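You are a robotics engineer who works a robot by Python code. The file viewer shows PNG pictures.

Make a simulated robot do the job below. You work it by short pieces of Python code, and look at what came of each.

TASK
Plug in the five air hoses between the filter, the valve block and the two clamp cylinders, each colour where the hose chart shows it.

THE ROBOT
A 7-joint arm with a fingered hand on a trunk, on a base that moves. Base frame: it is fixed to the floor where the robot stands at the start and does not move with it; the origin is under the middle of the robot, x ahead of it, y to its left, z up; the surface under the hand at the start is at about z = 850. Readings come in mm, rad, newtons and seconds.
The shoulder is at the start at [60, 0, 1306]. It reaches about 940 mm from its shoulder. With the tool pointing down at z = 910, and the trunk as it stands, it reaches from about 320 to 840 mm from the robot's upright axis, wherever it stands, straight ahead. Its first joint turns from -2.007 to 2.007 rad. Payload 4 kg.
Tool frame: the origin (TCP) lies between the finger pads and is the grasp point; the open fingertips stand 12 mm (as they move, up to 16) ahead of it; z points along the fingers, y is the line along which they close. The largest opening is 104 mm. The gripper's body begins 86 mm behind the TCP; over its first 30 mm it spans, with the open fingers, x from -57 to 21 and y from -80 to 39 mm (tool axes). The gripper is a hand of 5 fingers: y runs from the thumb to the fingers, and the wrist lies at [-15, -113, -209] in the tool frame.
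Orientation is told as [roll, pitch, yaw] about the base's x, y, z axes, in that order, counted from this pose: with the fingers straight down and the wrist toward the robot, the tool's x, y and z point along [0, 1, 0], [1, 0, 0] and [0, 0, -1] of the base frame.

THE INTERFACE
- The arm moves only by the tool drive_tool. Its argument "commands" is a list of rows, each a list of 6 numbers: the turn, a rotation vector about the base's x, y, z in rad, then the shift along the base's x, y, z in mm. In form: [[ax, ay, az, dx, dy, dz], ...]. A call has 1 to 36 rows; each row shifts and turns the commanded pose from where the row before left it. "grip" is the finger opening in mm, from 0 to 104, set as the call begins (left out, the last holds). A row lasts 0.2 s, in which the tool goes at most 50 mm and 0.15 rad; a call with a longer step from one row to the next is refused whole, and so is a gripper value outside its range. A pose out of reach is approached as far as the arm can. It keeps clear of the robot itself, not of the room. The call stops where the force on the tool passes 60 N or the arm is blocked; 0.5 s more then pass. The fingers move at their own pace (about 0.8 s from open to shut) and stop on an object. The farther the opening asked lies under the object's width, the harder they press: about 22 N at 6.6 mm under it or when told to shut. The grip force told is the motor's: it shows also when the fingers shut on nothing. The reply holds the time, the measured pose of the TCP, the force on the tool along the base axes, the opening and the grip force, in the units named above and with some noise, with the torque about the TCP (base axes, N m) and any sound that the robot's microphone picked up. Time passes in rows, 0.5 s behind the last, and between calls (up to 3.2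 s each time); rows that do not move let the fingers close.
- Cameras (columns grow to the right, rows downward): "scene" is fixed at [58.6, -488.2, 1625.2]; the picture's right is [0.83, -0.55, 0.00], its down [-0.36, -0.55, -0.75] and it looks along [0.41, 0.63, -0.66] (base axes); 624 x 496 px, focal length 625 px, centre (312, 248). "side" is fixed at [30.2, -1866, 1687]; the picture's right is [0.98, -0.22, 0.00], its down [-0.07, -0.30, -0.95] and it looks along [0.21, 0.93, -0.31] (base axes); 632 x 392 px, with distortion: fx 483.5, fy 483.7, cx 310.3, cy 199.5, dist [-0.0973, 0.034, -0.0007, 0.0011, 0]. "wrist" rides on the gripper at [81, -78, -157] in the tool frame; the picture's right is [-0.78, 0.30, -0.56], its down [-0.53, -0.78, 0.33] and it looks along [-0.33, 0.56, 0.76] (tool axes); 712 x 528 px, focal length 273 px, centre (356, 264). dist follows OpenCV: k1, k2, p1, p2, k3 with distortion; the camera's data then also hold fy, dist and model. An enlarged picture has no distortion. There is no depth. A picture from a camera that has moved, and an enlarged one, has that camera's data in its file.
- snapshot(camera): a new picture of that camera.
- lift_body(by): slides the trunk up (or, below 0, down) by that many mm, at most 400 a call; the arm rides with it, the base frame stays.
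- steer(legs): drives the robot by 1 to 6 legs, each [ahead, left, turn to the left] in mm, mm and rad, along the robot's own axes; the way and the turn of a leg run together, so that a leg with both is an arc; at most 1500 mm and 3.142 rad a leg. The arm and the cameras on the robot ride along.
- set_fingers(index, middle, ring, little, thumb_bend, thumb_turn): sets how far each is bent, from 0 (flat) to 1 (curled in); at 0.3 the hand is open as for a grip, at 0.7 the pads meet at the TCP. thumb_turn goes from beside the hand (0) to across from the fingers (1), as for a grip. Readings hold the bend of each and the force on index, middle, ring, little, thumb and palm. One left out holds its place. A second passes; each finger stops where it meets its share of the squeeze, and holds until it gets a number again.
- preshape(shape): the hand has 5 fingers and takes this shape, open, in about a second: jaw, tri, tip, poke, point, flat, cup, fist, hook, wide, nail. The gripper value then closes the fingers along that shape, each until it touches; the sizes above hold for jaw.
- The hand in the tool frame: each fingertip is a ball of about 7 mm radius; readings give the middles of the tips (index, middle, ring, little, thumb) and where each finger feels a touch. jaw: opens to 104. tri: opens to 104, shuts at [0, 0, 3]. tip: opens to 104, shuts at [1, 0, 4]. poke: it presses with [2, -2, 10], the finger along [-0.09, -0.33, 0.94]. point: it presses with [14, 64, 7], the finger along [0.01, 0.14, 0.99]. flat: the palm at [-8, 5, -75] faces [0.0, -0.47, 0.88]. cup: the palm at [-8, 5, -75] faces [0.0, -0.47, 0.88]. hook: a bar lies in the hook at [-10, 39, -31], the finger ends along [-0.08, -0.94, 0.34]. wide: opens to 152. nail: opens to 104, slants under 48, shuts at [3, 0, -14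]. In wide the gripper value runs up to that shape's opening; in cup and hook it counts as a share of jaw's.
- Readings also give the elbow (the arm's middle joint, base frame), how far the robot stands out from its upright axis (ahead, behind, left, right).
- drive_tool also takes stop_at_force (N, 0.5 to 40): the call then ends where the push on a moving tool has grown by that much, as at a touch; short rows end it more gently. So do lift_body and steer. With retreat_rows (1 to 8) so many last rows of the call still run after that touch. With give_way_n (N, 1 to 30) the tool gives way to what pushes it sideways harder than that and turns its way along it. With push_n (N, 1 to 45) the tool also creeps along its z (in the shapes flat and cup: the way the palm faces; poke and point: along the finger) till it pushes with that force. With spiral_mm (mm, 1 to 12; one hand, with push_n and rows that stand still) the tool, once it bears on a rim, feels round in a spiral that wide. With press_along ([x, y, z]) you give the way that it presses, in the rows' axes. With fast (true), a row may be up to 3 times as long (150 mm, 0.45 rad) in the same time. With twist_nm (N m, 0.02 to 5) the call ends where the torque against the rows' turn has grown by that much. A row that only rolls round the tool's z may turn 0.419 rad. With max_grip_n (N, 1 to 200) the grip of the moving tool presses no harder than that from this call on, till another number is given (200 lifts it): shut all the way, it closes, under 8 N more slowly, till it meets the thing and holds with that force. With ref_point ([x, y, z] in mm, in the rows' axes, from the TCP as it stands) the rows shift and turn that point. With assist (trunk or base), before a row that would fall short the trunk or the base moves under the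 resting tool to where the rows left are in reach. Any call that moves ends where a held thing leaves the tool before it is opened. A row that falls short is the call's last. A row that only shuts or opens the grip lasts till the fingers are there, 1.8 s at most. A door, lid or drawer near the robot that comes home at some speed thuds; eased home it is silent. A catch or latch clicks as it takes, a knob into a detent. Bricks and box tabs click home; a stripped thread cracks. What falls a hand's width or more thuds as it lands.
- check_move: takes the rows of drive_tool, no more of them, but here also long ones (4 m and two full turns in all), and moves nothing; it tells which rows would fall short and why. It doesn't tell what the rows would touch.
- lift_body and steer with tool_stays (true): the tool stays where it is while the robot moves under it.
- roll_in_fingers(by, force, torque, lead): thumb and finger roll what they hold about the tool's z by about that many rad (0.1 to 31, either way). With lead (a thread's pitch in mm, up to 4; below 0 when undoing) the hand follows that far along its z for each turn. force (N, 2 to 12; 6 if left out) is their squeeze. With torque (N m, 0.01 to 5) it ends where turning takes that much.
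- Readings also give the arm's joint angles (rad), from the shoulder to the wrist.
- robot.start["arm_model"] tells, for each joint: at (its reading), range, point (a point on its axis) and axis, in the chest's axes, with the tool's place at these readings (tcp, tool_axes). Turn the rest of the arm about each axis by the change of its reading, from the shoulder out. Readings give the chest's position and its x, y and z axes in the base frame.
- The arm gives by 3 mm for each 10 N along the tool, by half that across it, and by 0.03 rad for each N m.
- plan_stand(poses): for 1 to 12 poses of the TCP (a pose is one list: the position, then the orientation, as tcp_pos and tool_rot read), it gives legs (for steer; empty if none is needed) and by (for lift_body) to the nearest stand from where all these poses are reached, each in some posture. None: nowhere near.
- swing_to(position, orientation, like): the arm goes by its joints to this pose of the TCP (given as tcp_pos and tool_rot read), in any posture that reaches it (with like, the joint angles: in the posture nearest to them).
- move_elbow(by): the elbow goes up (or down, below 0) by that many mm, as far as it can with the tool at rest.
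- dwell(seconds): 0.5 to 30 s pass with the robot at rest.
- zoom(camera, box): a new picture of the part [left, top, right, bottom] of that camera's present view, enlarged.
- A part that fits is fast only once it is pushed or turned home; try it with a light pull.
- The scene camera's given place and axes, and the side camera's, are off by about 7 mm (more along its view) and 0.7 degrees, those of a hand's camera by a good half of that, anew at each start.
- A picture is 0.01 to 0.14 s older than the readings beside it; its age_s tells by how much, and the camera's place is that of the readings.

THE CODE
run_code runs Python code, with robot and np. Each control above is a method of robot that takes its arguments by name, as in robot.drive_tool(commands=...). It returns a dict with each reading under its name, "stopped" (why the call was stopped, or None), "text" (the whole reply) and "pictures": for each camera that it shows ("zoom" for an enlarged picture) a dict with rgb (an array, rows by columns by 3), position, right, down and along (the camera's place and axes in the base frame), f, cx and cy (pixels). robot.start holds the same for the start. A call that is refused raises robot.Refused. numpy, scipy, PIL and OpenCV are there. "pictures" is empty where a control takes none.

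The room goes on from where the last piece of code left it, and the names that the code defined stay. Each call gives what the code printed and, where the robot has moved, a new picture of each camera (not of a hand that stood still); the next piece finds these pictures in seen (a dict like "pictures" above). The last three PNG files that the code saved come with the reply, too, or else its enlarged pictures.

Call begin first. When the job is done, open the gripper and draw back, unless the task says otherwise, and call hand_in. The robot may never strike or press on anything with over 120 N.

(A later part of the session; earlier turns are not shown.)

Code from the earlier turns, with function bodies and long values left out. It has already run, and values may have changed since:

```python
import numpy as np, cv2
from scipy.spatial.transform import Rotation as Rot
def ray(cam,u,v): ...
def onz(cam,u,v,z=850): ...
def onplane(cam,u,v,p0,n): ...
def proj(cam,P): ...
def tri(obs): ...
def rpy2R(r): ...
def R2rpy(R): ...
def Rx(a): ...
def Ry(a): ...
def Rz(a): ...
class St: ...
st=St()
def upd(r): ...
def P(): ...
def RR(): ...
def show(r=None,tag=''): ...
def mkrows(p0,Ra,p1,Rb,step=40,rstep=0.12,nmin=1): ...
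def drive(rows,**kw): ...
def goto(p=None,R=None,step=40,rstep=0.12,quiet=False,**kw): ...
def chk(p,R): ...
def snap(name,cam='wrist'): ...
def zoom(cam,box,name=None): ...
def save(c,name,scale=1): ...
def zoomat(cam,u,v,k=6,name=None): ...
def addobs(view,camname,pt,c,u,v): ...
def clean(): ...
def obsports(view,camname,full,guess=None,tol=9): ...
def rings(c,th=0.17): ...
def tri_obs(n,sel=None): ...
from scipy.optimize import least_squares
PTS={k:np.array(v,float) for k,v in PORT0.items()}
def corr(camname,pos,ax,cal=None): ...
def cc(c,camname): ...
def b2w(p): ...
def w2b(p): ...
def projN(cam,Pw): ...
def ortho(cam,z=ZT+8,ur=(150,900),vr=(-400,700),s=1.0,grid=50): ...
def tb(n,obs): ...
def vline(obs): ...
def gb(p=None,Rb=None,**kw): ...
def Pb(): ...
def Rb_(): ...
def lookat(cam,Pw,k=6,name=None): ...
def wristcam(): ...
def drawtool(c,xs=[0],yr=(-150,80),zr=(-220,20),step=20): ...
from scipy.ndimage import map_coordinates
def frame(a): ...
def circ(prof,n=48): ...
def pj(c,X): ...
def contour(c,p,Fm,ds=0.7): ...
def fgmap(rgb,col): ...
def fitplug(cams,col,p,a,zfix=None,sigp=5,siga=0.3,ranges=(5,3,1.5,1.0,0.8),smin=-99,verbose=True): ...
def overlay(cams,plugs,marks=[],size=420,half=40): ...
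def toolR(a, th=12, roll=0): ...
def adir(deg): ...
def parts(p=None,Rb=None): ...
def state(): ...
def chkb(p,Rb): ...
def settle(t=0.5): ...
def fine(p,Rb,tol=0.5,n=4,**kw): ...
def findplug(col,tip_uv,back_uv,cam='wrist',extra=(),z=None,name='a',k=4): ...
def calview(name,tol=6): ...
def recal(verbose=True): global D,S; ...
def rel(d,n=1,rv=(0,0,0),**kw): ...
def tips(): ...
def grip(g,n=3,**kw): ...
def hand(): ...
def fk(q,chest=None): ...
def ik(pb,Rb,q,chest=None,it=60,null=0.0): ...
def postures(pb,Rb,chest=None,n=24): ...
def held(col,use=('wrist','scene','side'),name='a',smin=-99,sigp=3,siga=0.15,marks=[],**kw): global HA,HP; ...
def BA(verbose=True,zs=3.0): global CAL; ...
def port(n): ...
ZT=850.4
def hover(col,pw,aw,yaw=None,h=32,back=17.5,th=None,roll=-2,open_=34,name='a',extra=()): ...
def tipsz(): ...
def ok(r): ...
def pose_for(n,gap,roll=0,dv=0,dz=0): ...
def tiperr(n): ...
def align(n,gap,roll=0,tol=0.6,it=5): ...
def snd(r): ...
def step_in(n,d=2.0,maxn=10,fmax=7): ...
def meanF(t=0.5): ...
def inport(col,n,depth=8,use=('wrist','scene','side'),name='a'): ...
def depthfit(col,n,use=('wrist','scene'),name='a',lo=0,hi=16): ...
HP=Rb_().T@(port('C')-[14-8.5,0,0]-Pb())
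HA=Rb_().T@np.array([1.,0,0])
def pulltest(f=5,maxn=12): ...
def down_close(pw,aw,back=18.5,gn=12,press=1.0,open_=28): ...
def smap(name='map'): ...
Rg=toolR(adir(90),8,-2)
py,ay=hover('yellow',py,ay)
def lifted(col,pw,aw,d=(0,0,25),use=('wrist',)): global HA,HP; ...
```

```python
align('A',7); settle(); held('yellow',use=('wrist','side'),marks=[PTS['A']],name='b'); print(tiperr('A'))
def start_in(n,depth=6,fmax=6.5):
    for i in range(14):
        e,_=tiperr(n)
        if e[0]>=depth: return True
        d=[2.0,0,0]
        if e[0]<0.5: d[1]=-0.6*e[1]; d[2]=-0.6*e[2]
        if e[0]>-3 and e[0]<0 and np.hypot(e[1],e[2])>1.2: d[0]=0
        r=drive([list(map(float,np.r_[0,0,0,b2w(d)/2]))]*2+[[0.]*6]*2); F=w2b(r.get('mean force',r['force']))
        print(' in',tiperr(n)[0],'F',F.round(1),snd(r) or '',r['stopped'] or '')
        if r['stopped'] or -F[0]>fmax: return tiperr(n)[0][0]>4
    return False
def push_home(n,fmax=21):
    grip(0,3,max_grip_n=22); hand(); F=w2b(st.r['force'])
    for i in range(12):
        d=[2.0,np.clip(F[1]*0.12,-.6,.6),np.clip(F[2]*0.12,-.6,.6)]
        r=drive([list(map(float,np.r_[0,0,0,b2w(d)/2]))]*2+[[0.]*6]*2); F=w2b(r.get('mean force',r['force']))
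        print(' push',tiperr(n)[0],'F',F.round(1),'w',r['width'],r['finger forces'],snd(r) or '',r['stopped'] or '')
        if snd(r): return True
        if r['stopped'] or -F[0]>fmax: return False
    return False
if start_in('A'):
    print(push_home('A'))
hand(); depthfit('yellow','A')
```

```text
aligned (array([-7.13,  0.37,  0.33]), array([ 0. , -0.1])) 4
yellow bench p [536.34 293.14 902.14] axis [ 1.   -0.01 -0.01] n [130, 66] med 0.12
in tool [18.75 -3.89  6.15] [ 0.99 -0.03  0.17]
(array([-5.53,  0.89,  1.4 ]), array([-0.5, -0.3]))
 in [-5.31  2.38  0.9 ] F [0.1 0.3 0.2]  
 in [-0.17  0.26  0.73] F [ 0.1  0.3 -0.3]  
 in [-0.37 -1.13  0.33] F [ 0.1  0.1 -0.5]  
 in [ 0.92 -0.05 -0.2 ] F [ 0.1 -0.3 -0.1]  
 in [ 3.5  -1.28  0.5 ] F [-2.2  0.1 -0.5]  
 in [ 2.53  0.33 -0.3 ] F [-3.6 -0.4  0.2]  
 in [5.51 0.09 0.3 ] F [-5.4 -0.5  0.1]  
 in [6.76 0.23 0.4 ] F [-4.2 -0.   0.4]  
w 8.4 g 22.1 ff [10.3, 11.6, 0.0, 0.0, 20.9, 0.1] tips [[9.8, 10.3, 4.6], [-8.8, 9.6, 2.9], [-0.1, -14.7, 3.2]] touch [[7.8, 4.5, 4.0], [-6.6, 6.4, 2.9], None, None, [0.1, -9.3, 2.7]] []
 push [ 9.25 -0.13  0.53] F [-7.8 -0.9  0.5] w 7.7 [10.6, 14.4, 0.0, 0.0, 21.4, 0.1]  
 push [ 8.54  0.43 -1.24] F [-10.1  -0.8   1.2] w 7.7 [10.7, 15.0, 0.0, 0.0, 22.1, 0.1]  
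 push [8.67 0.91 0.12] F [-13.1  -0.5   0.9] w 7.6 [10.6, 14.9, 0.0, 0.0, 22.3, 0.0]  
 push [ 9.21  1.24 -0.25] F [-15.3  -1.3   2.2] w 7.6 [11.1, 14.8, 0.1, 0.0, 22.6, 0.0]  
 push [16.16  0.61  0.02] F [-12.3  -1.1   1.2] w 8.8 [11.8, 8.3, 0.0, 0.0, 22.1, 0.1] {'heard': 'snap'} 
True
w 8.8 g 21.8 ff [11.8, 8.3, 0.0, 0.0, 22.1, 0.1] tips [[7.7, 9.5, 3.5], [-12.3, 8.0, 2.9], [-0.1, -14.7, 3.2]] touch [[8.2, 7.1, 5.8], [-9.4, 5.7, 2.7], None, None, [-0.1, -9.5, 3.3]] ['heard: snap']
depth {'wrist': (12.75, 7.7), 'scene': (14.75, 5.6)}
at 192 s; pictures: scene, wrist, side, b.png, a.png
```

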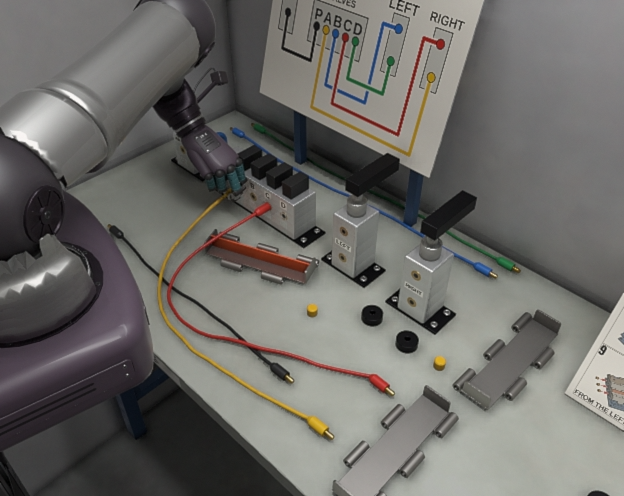

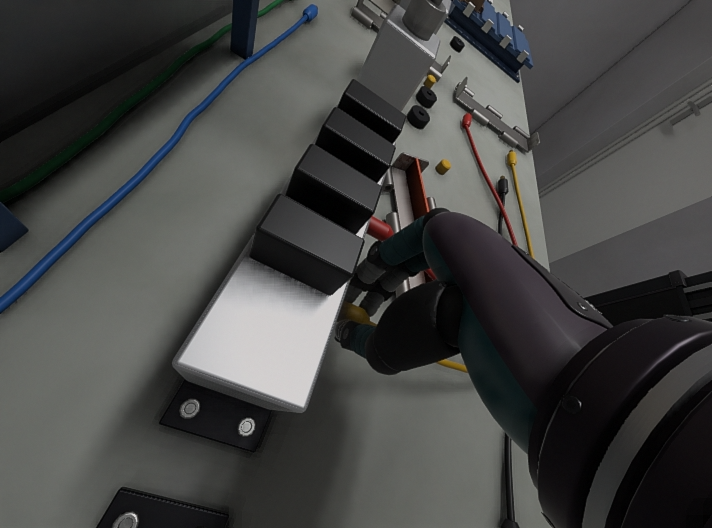

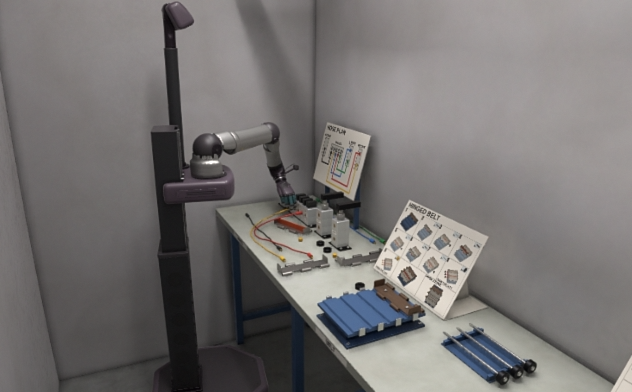

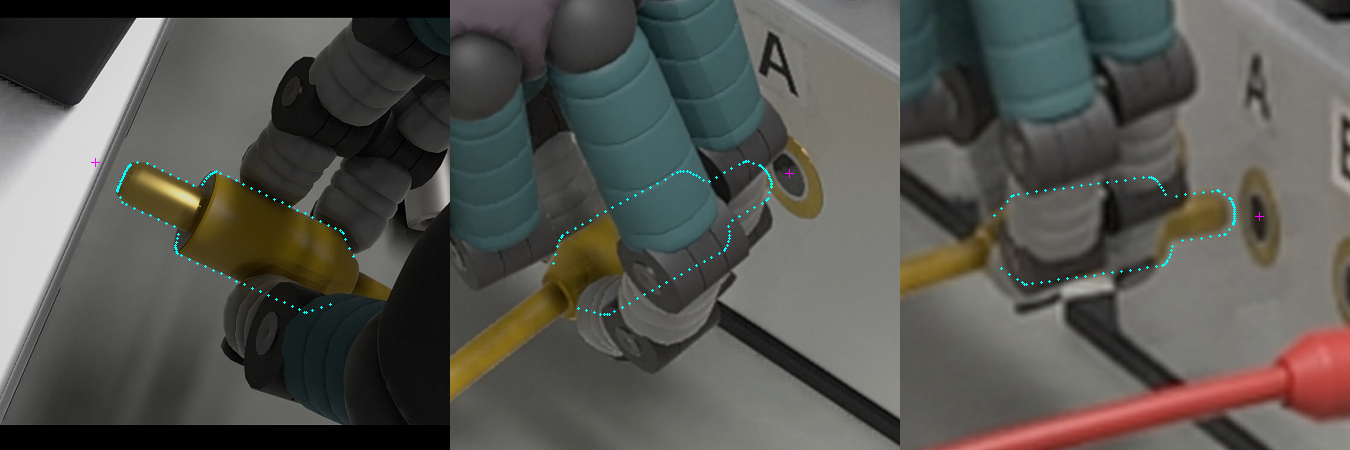

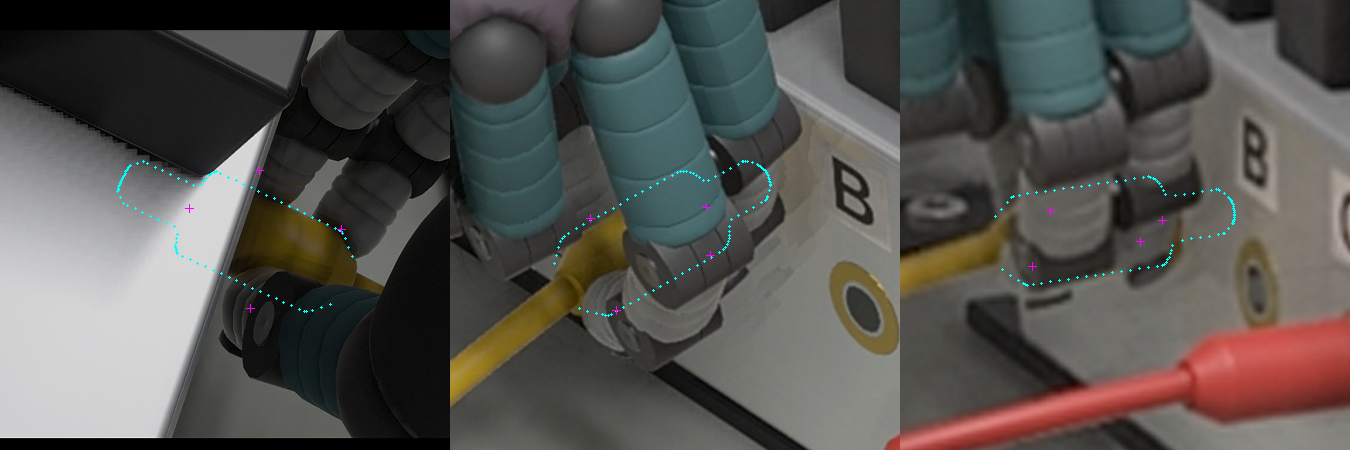

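```python
def finish(col,n,up=(-12,0,45),open_=24):
    F=pulltest(4.5); rel([2.5,0,0]); grip(open_,3); ok(rel(up,6,stop_at_force=5)); return F
finish('yellow','A'); ok(gb([480,340,1020],None,step=20,quiet=True)); settle()
depthfit('yellow','A',use=('scene','side'),name='b')
ok(gb([345,390,980],toolR(adir(90),8,-2),quiet=True)); settle(); state()
pk=b2w([338.5,408.5,858.4]); ak=b2w([0.03,1,0])
def fgmap(rgb,col):
    g=cv2.GaussianBlur(rgb,(0,0),1.0).astype(np.float32); r,gr,b=g[...,0],g[...,1],g[...,2]; s=r+gr+b+30
    brass=np.clip((np.minimum(r,gr*1.25)-b)/s/0.16,0,1)
    if col=='red': body=np.clip((r-np.maximum(gr,b))/s/0.3,0,1)
    elif col=='blue': body=np.clip((b-r)/s/0.25,0,1)
    elif col=='green': body=np.clip((gr-np.maximum(r,b))/s/0.15,0,1)
    elif col=='yellow': body=np.clip((np.minimum(r,gr*1.25)-b)/s/0.3,0,1)
    else: body=np.clip((np.log(110.)-np.log((r+gr+b)/3+8))/1.0,0,1.5)
    return brass,body
pk,ak=hover('black',pk,ak)
```

```text
pull [536.45 289.61 903.8 ] [-9.1 -0.   0.7] [] 
 pull [536.05 289.18 904.  ] [-5.3  1.1  1.2] [] 
 pull [534.21 289.68 904.7 ] [-0.9  1.4  0.5] [] 
 pull [534.39 289.54 904.9 ] [0.6 0.1 1.1] [] 
 pull [533.52 289.31 905.8 ] [2.  0.5 0.2] [] 
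 pull [533.64 288.88 905.4 ] [2.7 0.8 0.3] [] 
 pull [532.13 289.51 905.6 ] [6.1 1.9 1.4] [] 
depth {'scene': (14.75, 9.0), 'side': (11.5, 11.7)}
tcp b [344.5 388.1 980.6] q [-0.763, 1.115, 0.709, 1.895, 1.134, -1.073, -0.501] elbow [ 326.  152. 1455.] {'wrist': array([ 224.,  343., 1181.]), 'cam': array([ 261.,  446., 1145.])} F [ 0.1 -0.5 -0.5] w 24.8 0.0
black bench p [336.14 408.84 858.4 ] axis [ 0.04  1.   -0.  ] n [140] med 0.09
tcp b [335.8 390.7 891.2] q [-0.845, 1.344, 0.613, 1.765, 1.004, -1.086, -0.368] elbow [ 333.  190. 1382.] {'wrist': array([ 215.,  350., 1092.]), 'cam': array([ 255.,  451., 1056.])} F [-0.4 -0.4 -0.3] w 33.3 0.1
at 214 s; pictures: scene, wrist, side, b.png, a.png
```

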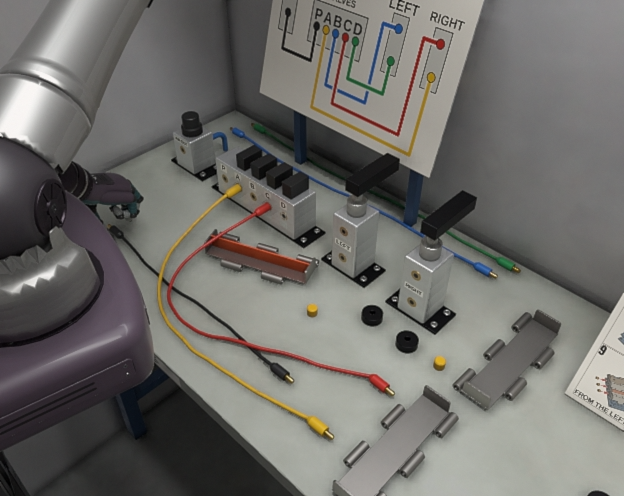

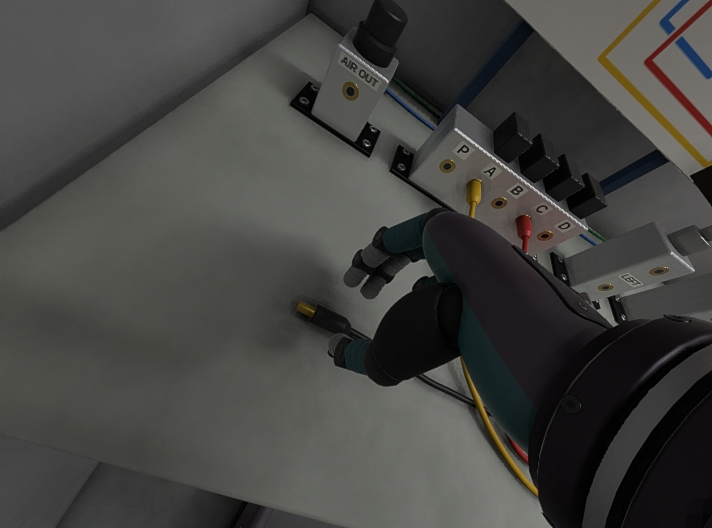

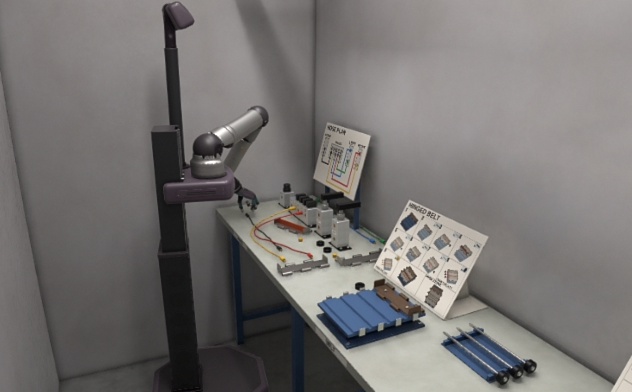

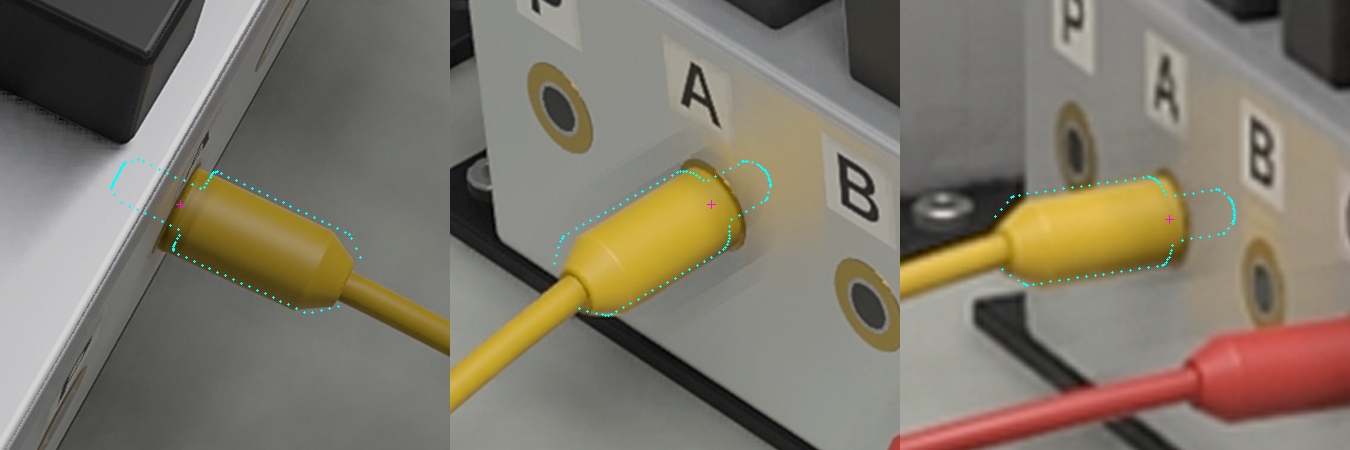

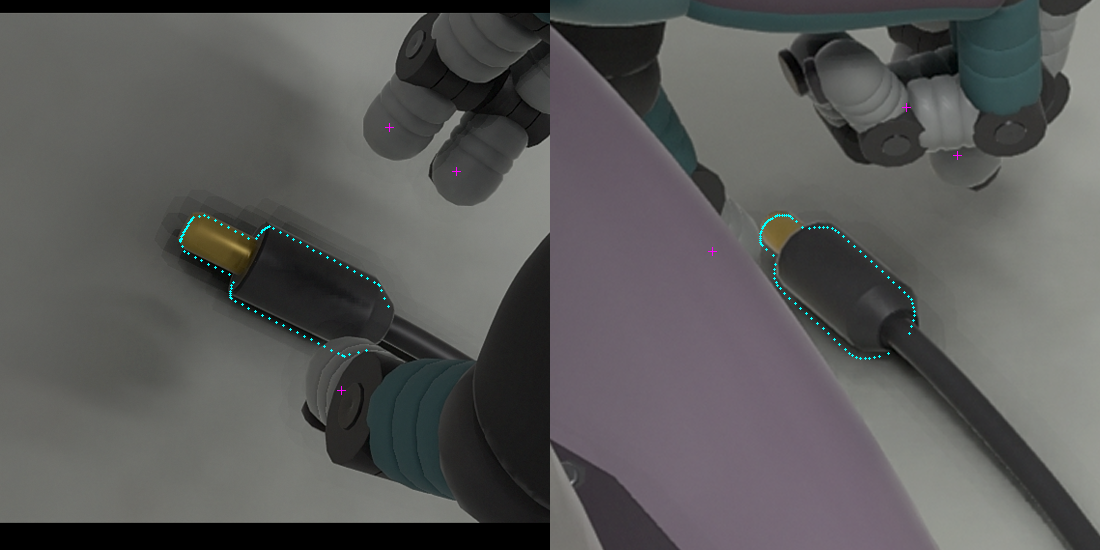

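```python
def lifted(col,pw,aw,d=(0,0,25)):
    global HP,HA
    HP=RR().T@(pw-P()); HA=RR().T@aw; HP[1]=-2.5; HP[2]=6.3
    ok(rel(d,5)); settle(); heldw(col); hand()
def heldw(col,name='a'):
    # wrist view only: depth along the ray is taken from the usual seat between the tips
    global HP,HA
    p=P()+RR()@HP; a=RR()@HA; c=lookat('wrist',p-3*a,5)
    p2,a2=fitplug([c],col,p,a,sigp=2,siga=0.08,verbose=False)
    d=p2-c['position']; d/=np.linalg.norm(d); t=((p-p2)@RR()[:,2])/(d@RR()[:,2]); p3=p2+t*d
    HP=RR().T@(p3-P()); HA=RR().T@a2; print('in tool',HP,HA.round(3))
    if name: save(overlay([c,lookat('scene',p),lookat('side',p)],[(p2,a2)],tips(),size=450),name)
pk=pk+b2w([0.7,0,0])
if down_close(pk,ak):
    lifted('black',pk,ak)
    Rg=toolR(adir(85),8)
    ok(gb([345,495,900],Rg,step=12,quiet=True,stop_at_force=3)); hand()
    ok(gb([380,500,1120],Rg,step=12,quiet=True,stop_at_force=3)); hand(); state()
```

```text
touch True [334.99 389.1  863.9 ] want [336.1  390.35 858.41] tips z [861.9 859.  859.5] [0.2, 0.4, 0.0, 0.0, 0.0, 0.1] [-0.5, -0.4, -0.1]
press [334.95 389.41 863.8 ] [861.8 858.9 859.3] [0.0, 1.2, 0.0, 0.0, 0.3, 0.0] [0.7, -0.3, 2.0]
press [334.68 389.57 863.7 ] [861.7 858.8 859.2] [0.0, 2.2, 0.0, 0.0, 1.7, 0.0] [0.4, 0.4, 3.6]
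press [334.54 389.4  863.6 ] [861.6 858.7 859.1] [0.0, 2.8, 0.1, 0.0, 3.4, 0.0] [0.8, -0.5, 5.9]
along err -1.0205412391597888
w 10.3 g 12.0 ff [4.9, 9.3, 0.1, 0.0, 14.8, 0.1] tips [[9.2, 11.4, 4.5], [-9.3, 10.0, 2.8], [-0.1, -15.4, 3.1]] touch [[8.5, 6.2, 4.9], [-8.9, 7.4, 7.1], None, None, [-1.3, -11.5, 5.2]] []
[335.47 389.91 862.9 ] [860.2 859.2 859.2] [-1.5, -0.2, 7.7]
in tool [19.   -3.02  6.3 ] [ 0.98 -0.04  0.21]
w 10.7 g 8.2 ff [4.1, 4.3, 0.1, 0.0, 8.3, 0.1] tips [[9.2, 11.4, 4.5], [-8.8, 11.3, 2.6], [-0.1, -15.4, 3.1]] touch [[8.5, 5.6, 4.6], [-6.2, 6.3, 3.4], None, None, [0.6, -8.9, 2.9]] []
w 10.3 g 8.3 ff [4.1, 3.8, 0.0, 0.0, 7.8, 0.0] tips [[9.2, 11.4, 4.5], [-8.8, 11.3, 2.6], [1.3, -15.0, 3.5]] touch [[7.8, 5.3, 5.0], [-6.4, 6.3, 3.4], None, None, [1.1, -8.9, 3.4]] []
w 9.9 g 8.6 ff [5.1, 2.8, 0.0, 0.0, 7.8, 0.1] tips [[9.6, 8.9, 4.1], [-9.0, 11.2, 3.0], [-0.2, -15.5, 2.9]] touch [[7.9, 5.5, 5.3], [-6.5, 5.9, 3.5], None, None, [0.2, -9.8, 3.6]] []
tcp b [ 381.2  497.4 1121.5] q [-0.808, 1.004, 0.909, 1.482, 1.58, -1.203, -1.002] elbow [ 306.  151. 1494.] {'wrist': array([ 266.,  462., 1327.]), 'cam': array([ 310.,  561., 1289.])} F [ 0.3  0.  -0.1] w 9.9 8.6
at 239 s; pictures: scene, wrist, side, a.png
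```

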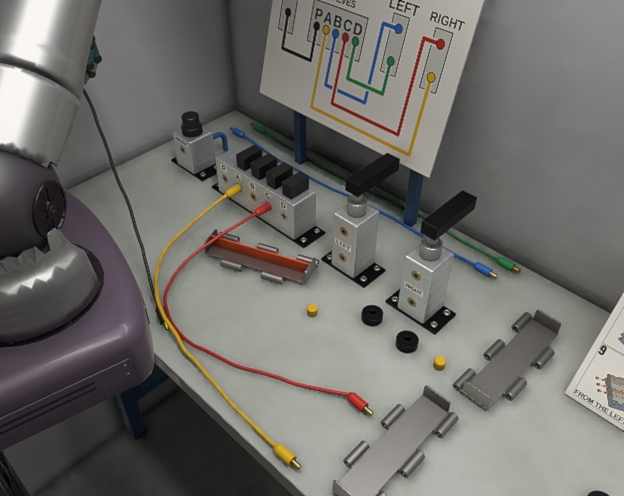

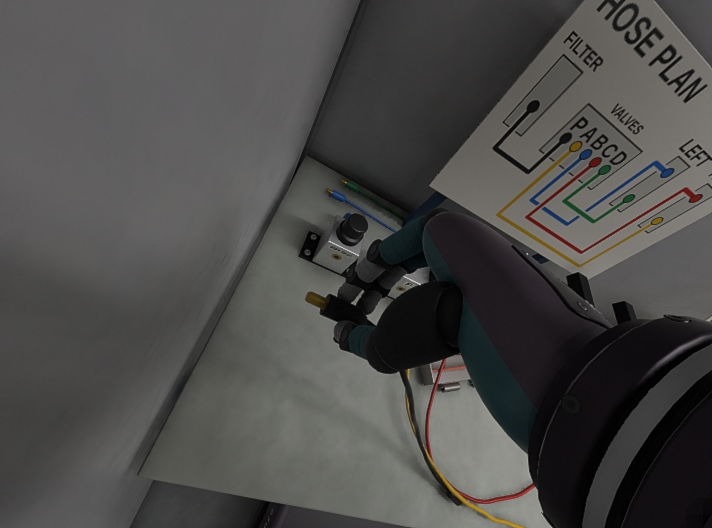

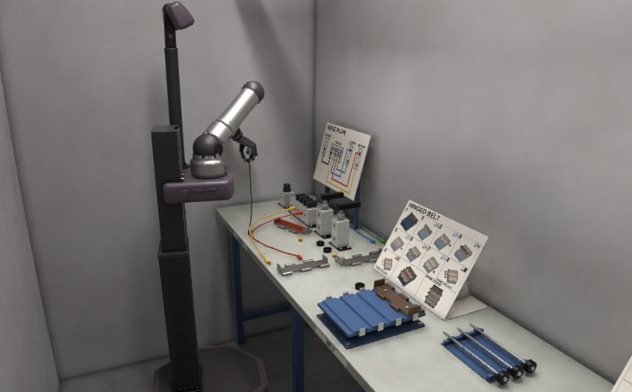

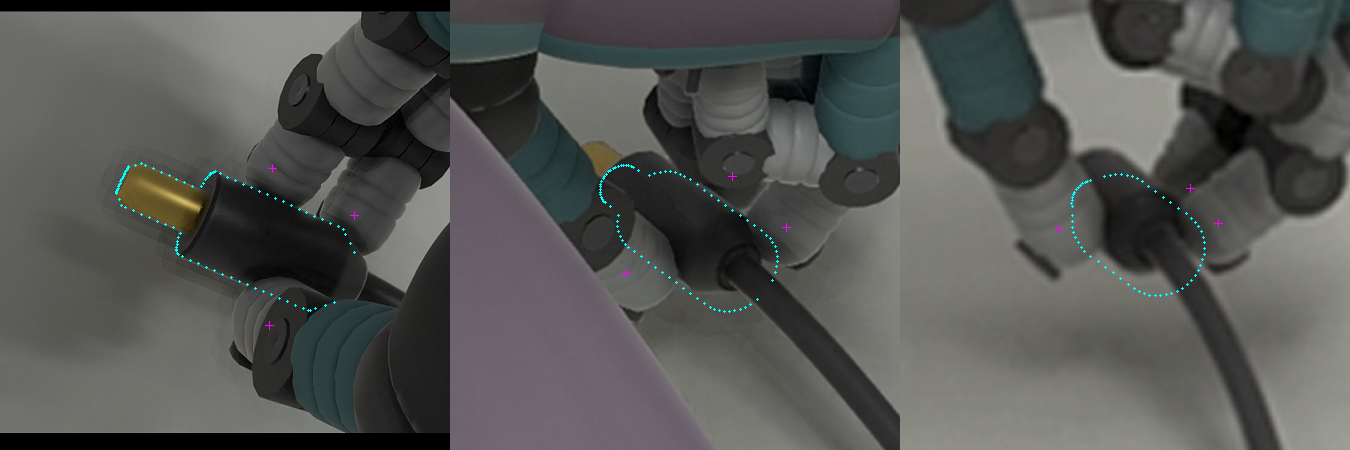

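```python
c=zoom('scene',[110,260,230,356]); save(c,'a'); c=zoom('side',[225,180,330,280]); save(c,'b'); smap()
```

```text
at 239 s; pictures: a.png, b.png, map.png
```

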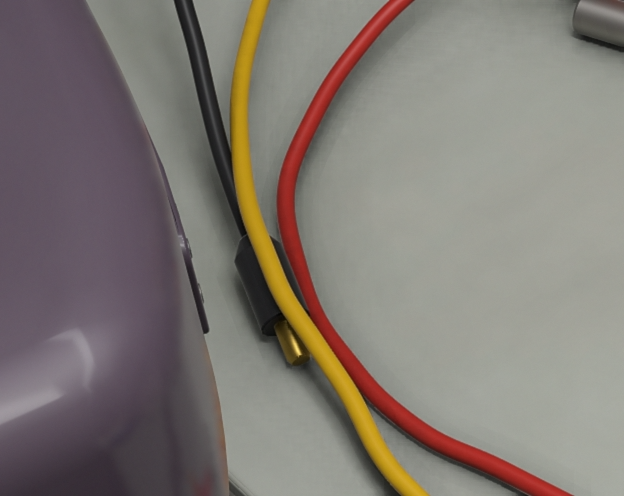

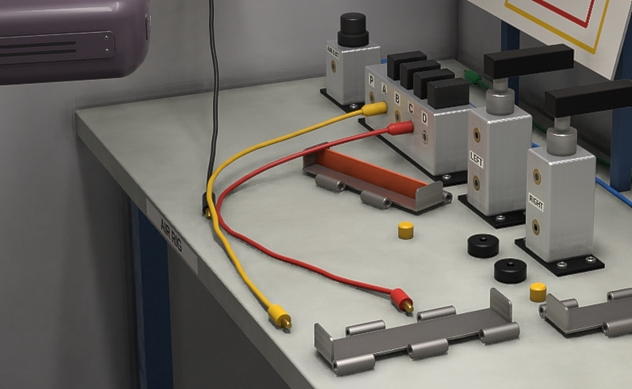

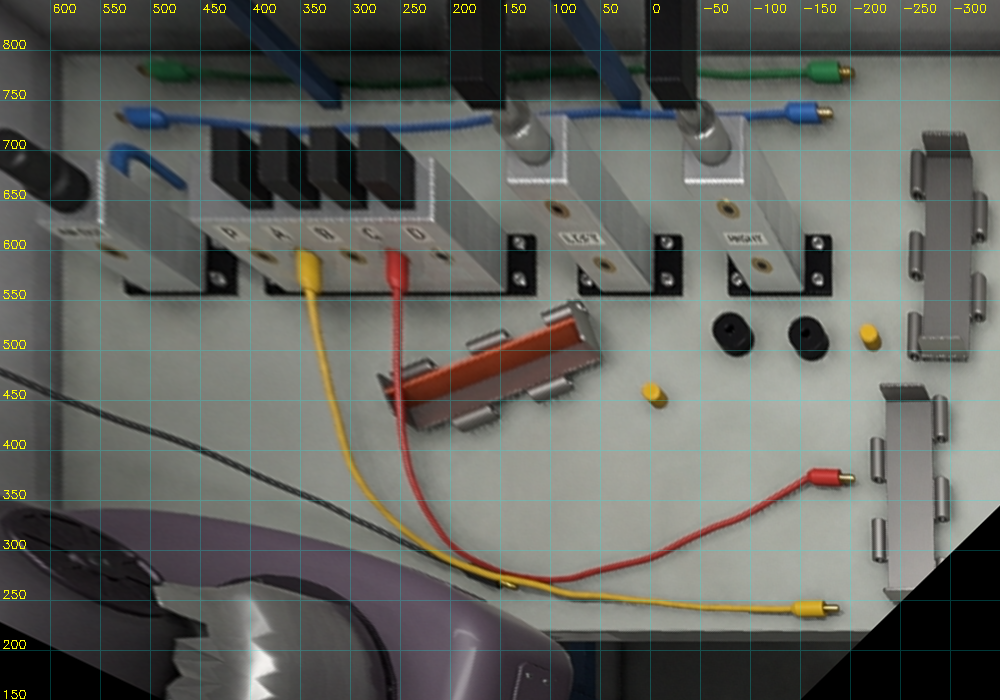

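```python
ok(gb([345,500,1215],toolR(adir(80),8),step=10,quiet=True)); hand(); state()
c=zoom('side',[205,160,330,280]); save(c,'b')
```

```text
w 9.9 g 8.5 ff [4.9, 2.7, 0.0, 0.0, 7.7, 0.0] tips [[9.6, 8.9, 4.1], [-9.0, 11.2, 3.0], [-0.2, -15.5, 2.9]] touch [[8.0, 5.3, 5.1], [-7.1, 5.9, 4.4], None, None, [-0.2, -9.9, 3.6]] []
tcp b [ 344.8  502.5 1216.7] q [-0.857, 0.86, 0.998, 1.428, 1.742, -1.401, -1.044] elbow [ 270.  148. 1532.] {'wrist': array([ 226.,  480., 1422.]), 'cam': array([ 278.,  575., 1383.])} F [ 0.4 -0.7 -1.2] w 9.9 8.5
at 242 s; pictures: scene, wrist, side, b.png
```

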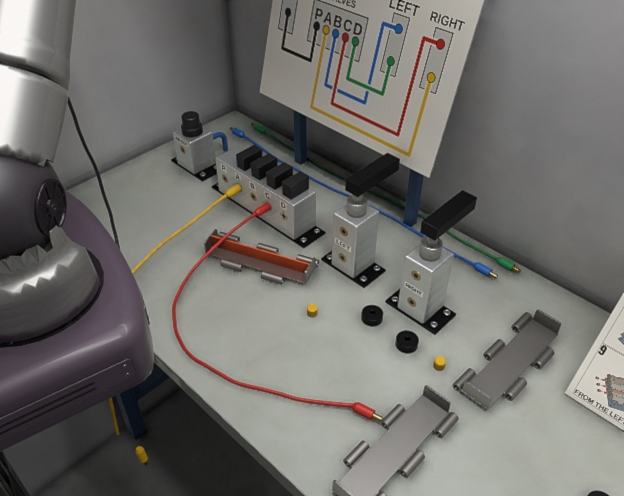

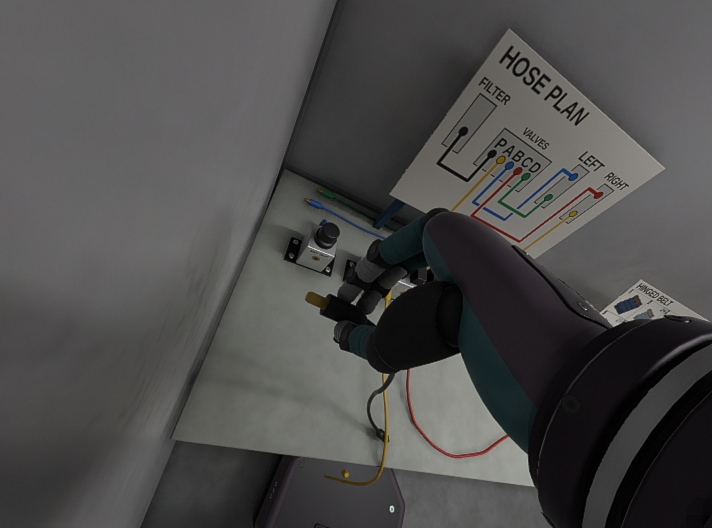

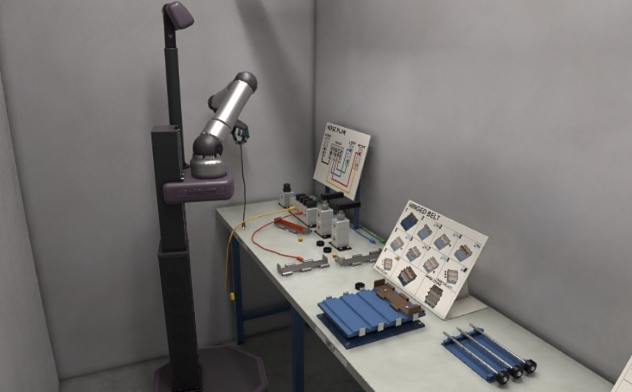

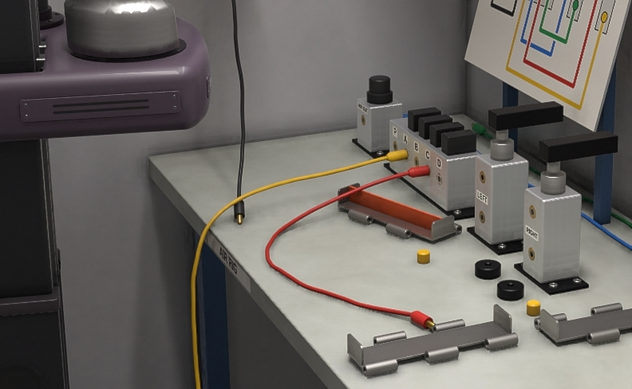

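```python
r=settle(3); print(snd(r)); hand()
c=zoom('side',[190,190,310,320]); save(c,'a',1.5)
c=zoom('scene',[70,380,200,490]); save(c,'b')
c=zoom('wrist',[290,380,440,500]); save(c,'c')
```

```text
[]
w 9.9 g 8.3 ff [4.9, 2.8, 0.0, 0.0, 7.6, 0.1] tips [[9.6, 8.9, 4.1], [-9.0, 11.2, 3.0], [-0.2, -15.5, 2.9]] touch [[8.3, 4.5, 5.2], [-7.6, 6.2, 3.6], None, None, [0.6, -10.0, 4.0]] []
at 248 s; pictures: scene, wrist, side, a.png, b.png, c.png
```

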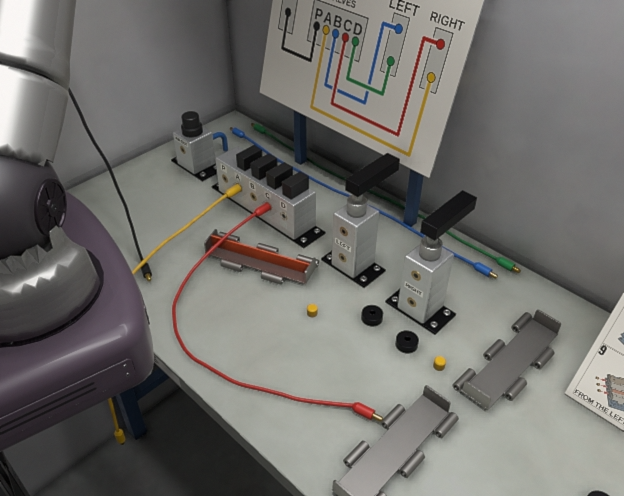

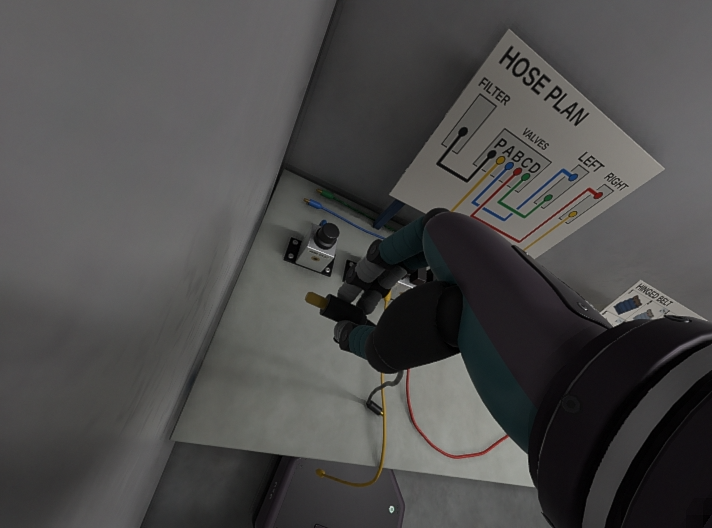

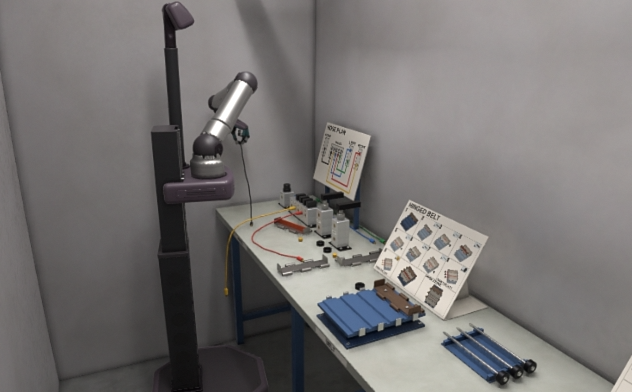

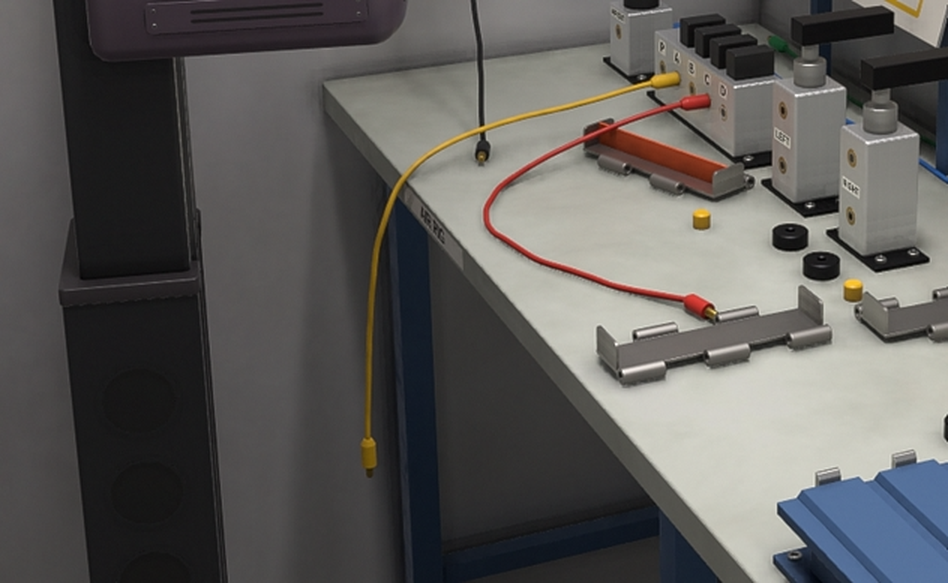

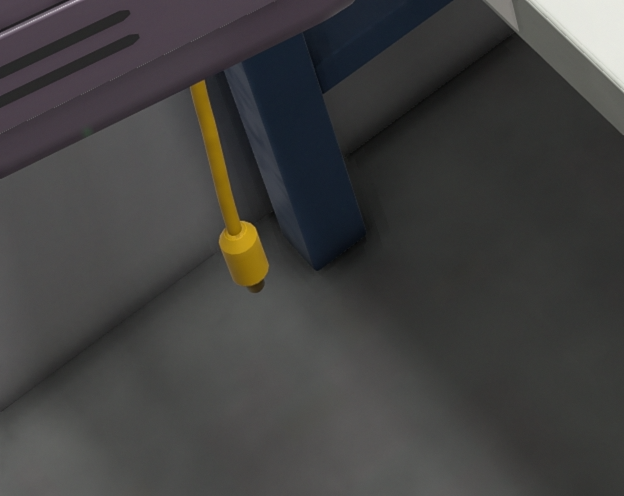

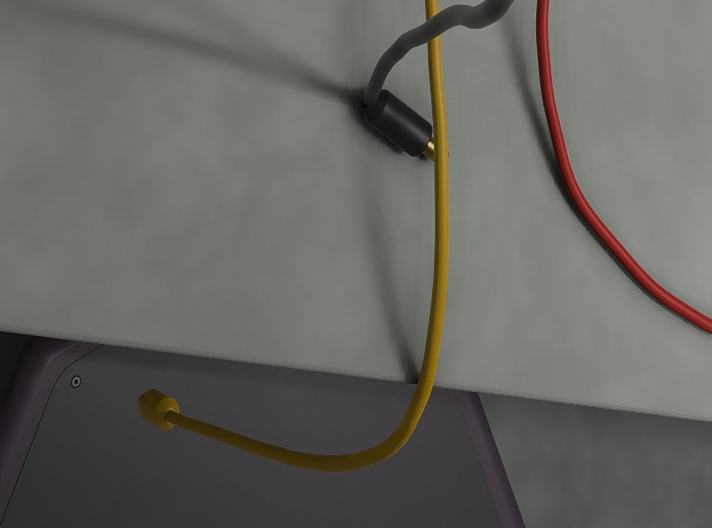

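```python
from scipy.spatial.transform import Slerp
def pathchk(p,R,n=10):
    p0,Ra=Pb(),Rb_(); sl=Slerp([0,1],Rot.from_matrix([Ra,R])); W=[];C=[]
    for t in np.linspace(0,1,n+1):
        d=parts(p0+(np.array(p)-p0)*t,sl(t).as_matrix()); W.append(d['wrist']);C.append(d['cam'])
    print('max wrist',np.max(W,0),'max cam',np.max(C,0),'min z',np.min(W,0)[2],np.min(C,0)[2],chkb(p,R))
    return np.max(W,0),np.max(C,0)
p1,R1=[400,470,1160],toolR(adir(45),8,18)
w,c=pathchk(p1,R1)
assert w[1]<535 and c[1]<578
ok(gb(p1,R1,step=10,rstep=0.06,quiet=True))
p2,R2=[450,455,1040],toolR(adir(0),8,15)
w,c=pathchk(p2,R2); assert w[1]<535 and c[1]<578
ok(gb(p2,R2,step=10,rstep=0.06,quiet=True)); settle(); hand(); state()
held('black',use=('wrist','side'),sigp=1.5)
```

```text
max wrist [ 338.  481. 1422.] max cam [ 425.  575. 1383.] min z 1390.0 1343.0 every row is in reach
max wrist [ 406.  511. 1387.] max cam [ 508.  526. 1340.] min z 1267.0 1221.0 every row is in reach
w 9.9 g 8.1 ff [4.7, 2.7, 0.1, 0.0, 7.6, 0.0] tips [[9.6, 8.9, 4.1], [-9.0, 11.2, 3.0], [-0.2, -15.5, 2.9]] touch [[7.5, 4.6, 4.5], [-7.3, 6.0, 3.7], None, None, [0.2, -10.3, 4.1]] []
tcp b [ 451.6  457.6 1040.3] q [-0.862, 1.306, 0.826, 0.918, 2.079, -1.55, -0.136] elbow [ 328.  195. 1394.] {'wrist': array([ 408.,  513., 1268.]), 'cam': array([ 510.,  489., 1222.])} F [ 0.   0.2 -1. ] w 9.9 8.1
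black bench p [ 473.45  461.27 1039.45] axis [ 0.98  0.05 -0.19] n [129, 93] med 0.13
in tool [21.41 -3.42  4.84] [ 0.94 -0.    0.33]
at 255 s; pictures: scene, wrist, side, a.png
```

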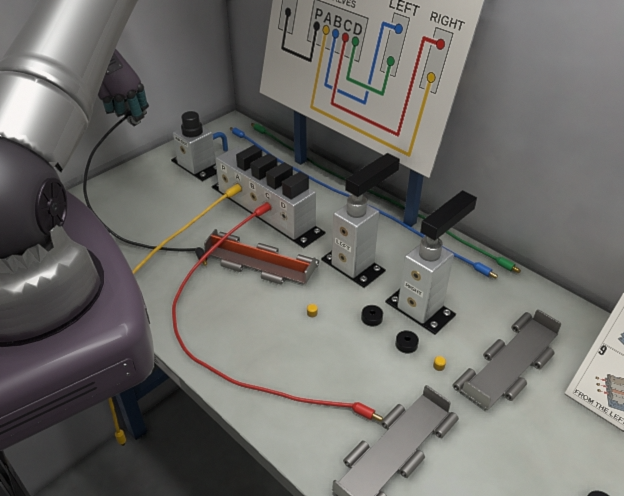

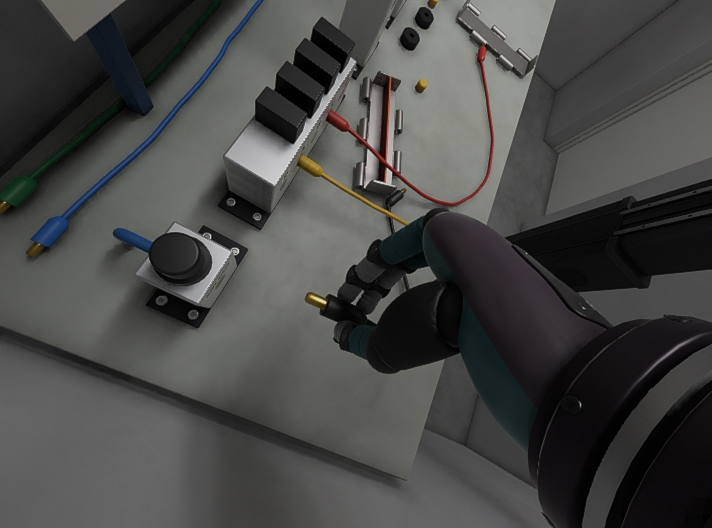

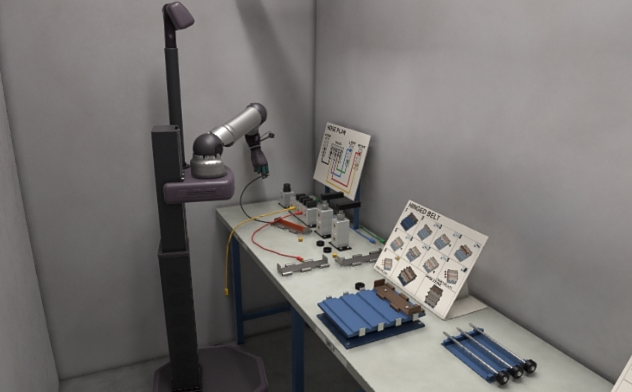

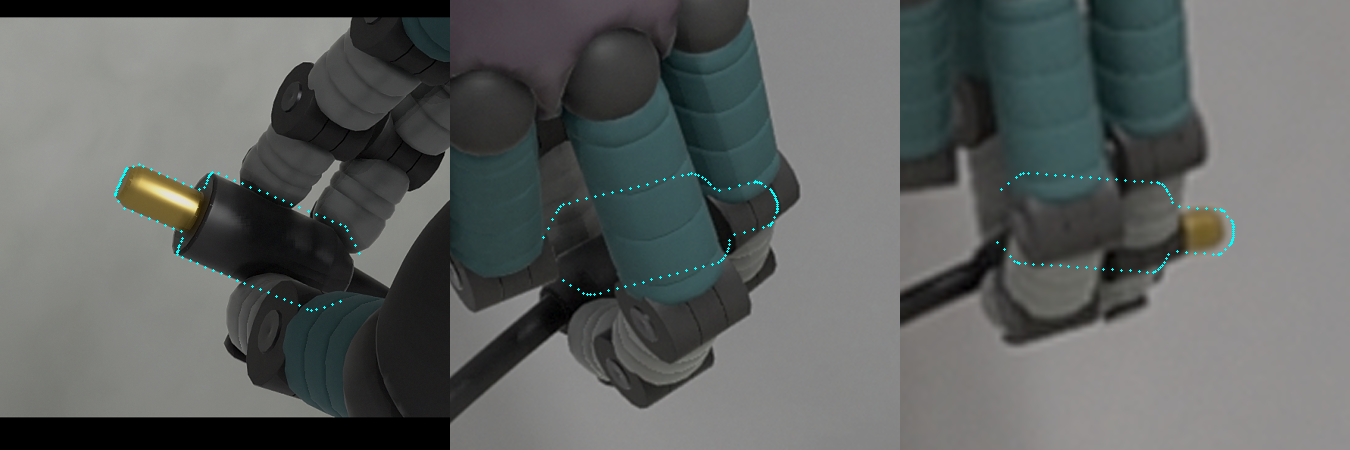

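```python
def fit_held(col,use=('wrist','side'),name='a',marks=[],init=None):
    global HP,HA
    if init is not None: HP,HA=np.array(init[0],float),np.array(init[1],float)/np.linalg.norm(init[1])
    p=P()+RR()@HP; a=RR()@HA; R=RR()
    allc={'wrist':lookat('wrist',p-3*a,5),'scene':lookat('scene',p),'side':lookat('side',p)}
    cams=[allc[k] for k in use]; maps=[fgmap(c['rgb'],col) for c in cams]
    ft=np.array(st.r['fingertips']); pin=np.array([0,(ft[4,1]+(ft[0,1]+ft[1,1])/2)/2,3.4]); pinw=P()+R@pin
    p0=p.copy(); a0=a.copy()
    for rg in (3.5,2.5,1.5,1.0,0.8):
        Fm=frame(a); data=[]
        for kname,c,mp in zip(use,cams,maps):
            pts,mmpx=contour(c,p,Fm,0.5); ts=np.arange(-rg/mmpx-2,rg/mmpx+2.01,0.5); X=[];Q=[];N=[];Wt=[]
            for x,q,n,k,w in pts:
                if kname!='wrist' and (k==1 or x[0]<7): continue
                if kname=='wrist' and k==1 and col=='black' and x[0]<-7: continue
                L=q+ts[:,None]*n
                v=map_coordinates(mp[k],[L[:,1],L[:,0]],order=1); dv=v[:-8]-v[8:]; i=np.argmax(dv)
                if dv[i]<0.25: continue
                lo,hi=max(0,i-3),min(len(dv),i+4); ww=np.clip(dv[lo:hi]-0.6*dv[i],0,None); t=(ww*ts[4:-4][lo:hi]).sum()/ww.sum()
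                X.append(x);Q.append(q+t*n);N.append(n);Wt.append(np.sqrt(w))
            if X: data.append((c,np.array(X),np.array(Q),np.array(N),np.array(Wt),mmpx))
        def res(x):
            Rr=Rot.from_rotvec(Fm@[0,x[3],x[4]]).as_matrix(); pp=p+x[:3]; F2=Rr@Fm
            r=[np.concatenate([(((pj(c,pp+X@F2.T)-Q)*N).sum(1)*mm)*w/0.3 for c,X,Q,N,w,mm in data])]
            fs=max(0.7,rg/1.2); r[0]=np.sign(r[0])*fs*np.sqrt(np.log1p((r[0]/fs)**2))
            dp=F2.T@(pinw-pp); r+=[(pp-p0)/3,dp[1:]/0.35,[(R.T@F2[:,0])[2]/0.02-0.16/0.02]]
            return np.concatenate(r)
        s=least_squares(res,np.zeros(5),x_scale=[1,1,1,.05,.05])
        a=Rot.from_rotvec(Fm@[0,s.x[3],s.x[4]]).apply(a); p=p+s.x[:3]
    HP=R.T@(p-P()); HA=R.T@a; print(col,'in tool',HP,HA.round(3),'n',[len(d[1]) for d in data],'pin',pin,(frame(a).T@(pinw-p)).round(1))
    if name: save(overlay(list(allc.values()),[(p,a)],marks,size=450,half=40),name)
fit_held('black',init=([20,-3,6.3],[.985,-0.03,.16]),name='b')
p,R=pose_for('F',14,26); w,c=pathchk(p,R); print(p); postures(pose_for('F',-14,26)[0],R,n=8)
ok(gb(p+[-8,0,30],R,step=10,rstep=0.06,quiet=True)); ok(gb(p,R,step=6,quiet=True,stop_at_force=5)); settle(); state()
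fit_held('black',marks=[PTS['F']]); print(tiperr('F'))
```

```text
black in tool [20.74 -3.02  6.3 ] [ 0.99 -0.04  0.14] n [112, 48] pin [ 0.   -2.72  3.4 ] [-20.9   0.6   0. ]
max wrist [ 467.  513. 1268.] max cam [ 567.  489. 1222.] min z 1142.0 1091.0 every row is in reach
[506.51 466.86 907.61]
  q [-1.26  1.64 -0.86  0.53  0.73  1.22  2.39] elbow [ 233.  293. 1280.] margin 0.5
  q [-1.14  1.56 -0.31  0.53  0.13  1.16  2.54] elbow [ 269.  270. 1308.] margin 0.47
tcp b [505.4 468.7 908.4] q [-0.829, 1.58, 0.824, 0.703, 2.014, -1.265, -0.218] elbow [ 343.  191. 1303.] {'wrist': array([ 466.,  483., 1143.]), 'cam': array([ 567.,  464., 1091.])} F [-0.2  0.1  0.7] w 9.9 8.3
black in tool [18.91 -3.64  6.69] [ 0.98 -0.07  0.17] n [117, 46] pin [ 0.   -2.72  3.4 ] [-19.2   0.4   0.3]
(array([-16.9 ,   3.3 ,   0.27]), array([ 2.2, -0.6]))
at 261 s; pictures: scene, wrist, side, b.png, a.png
```

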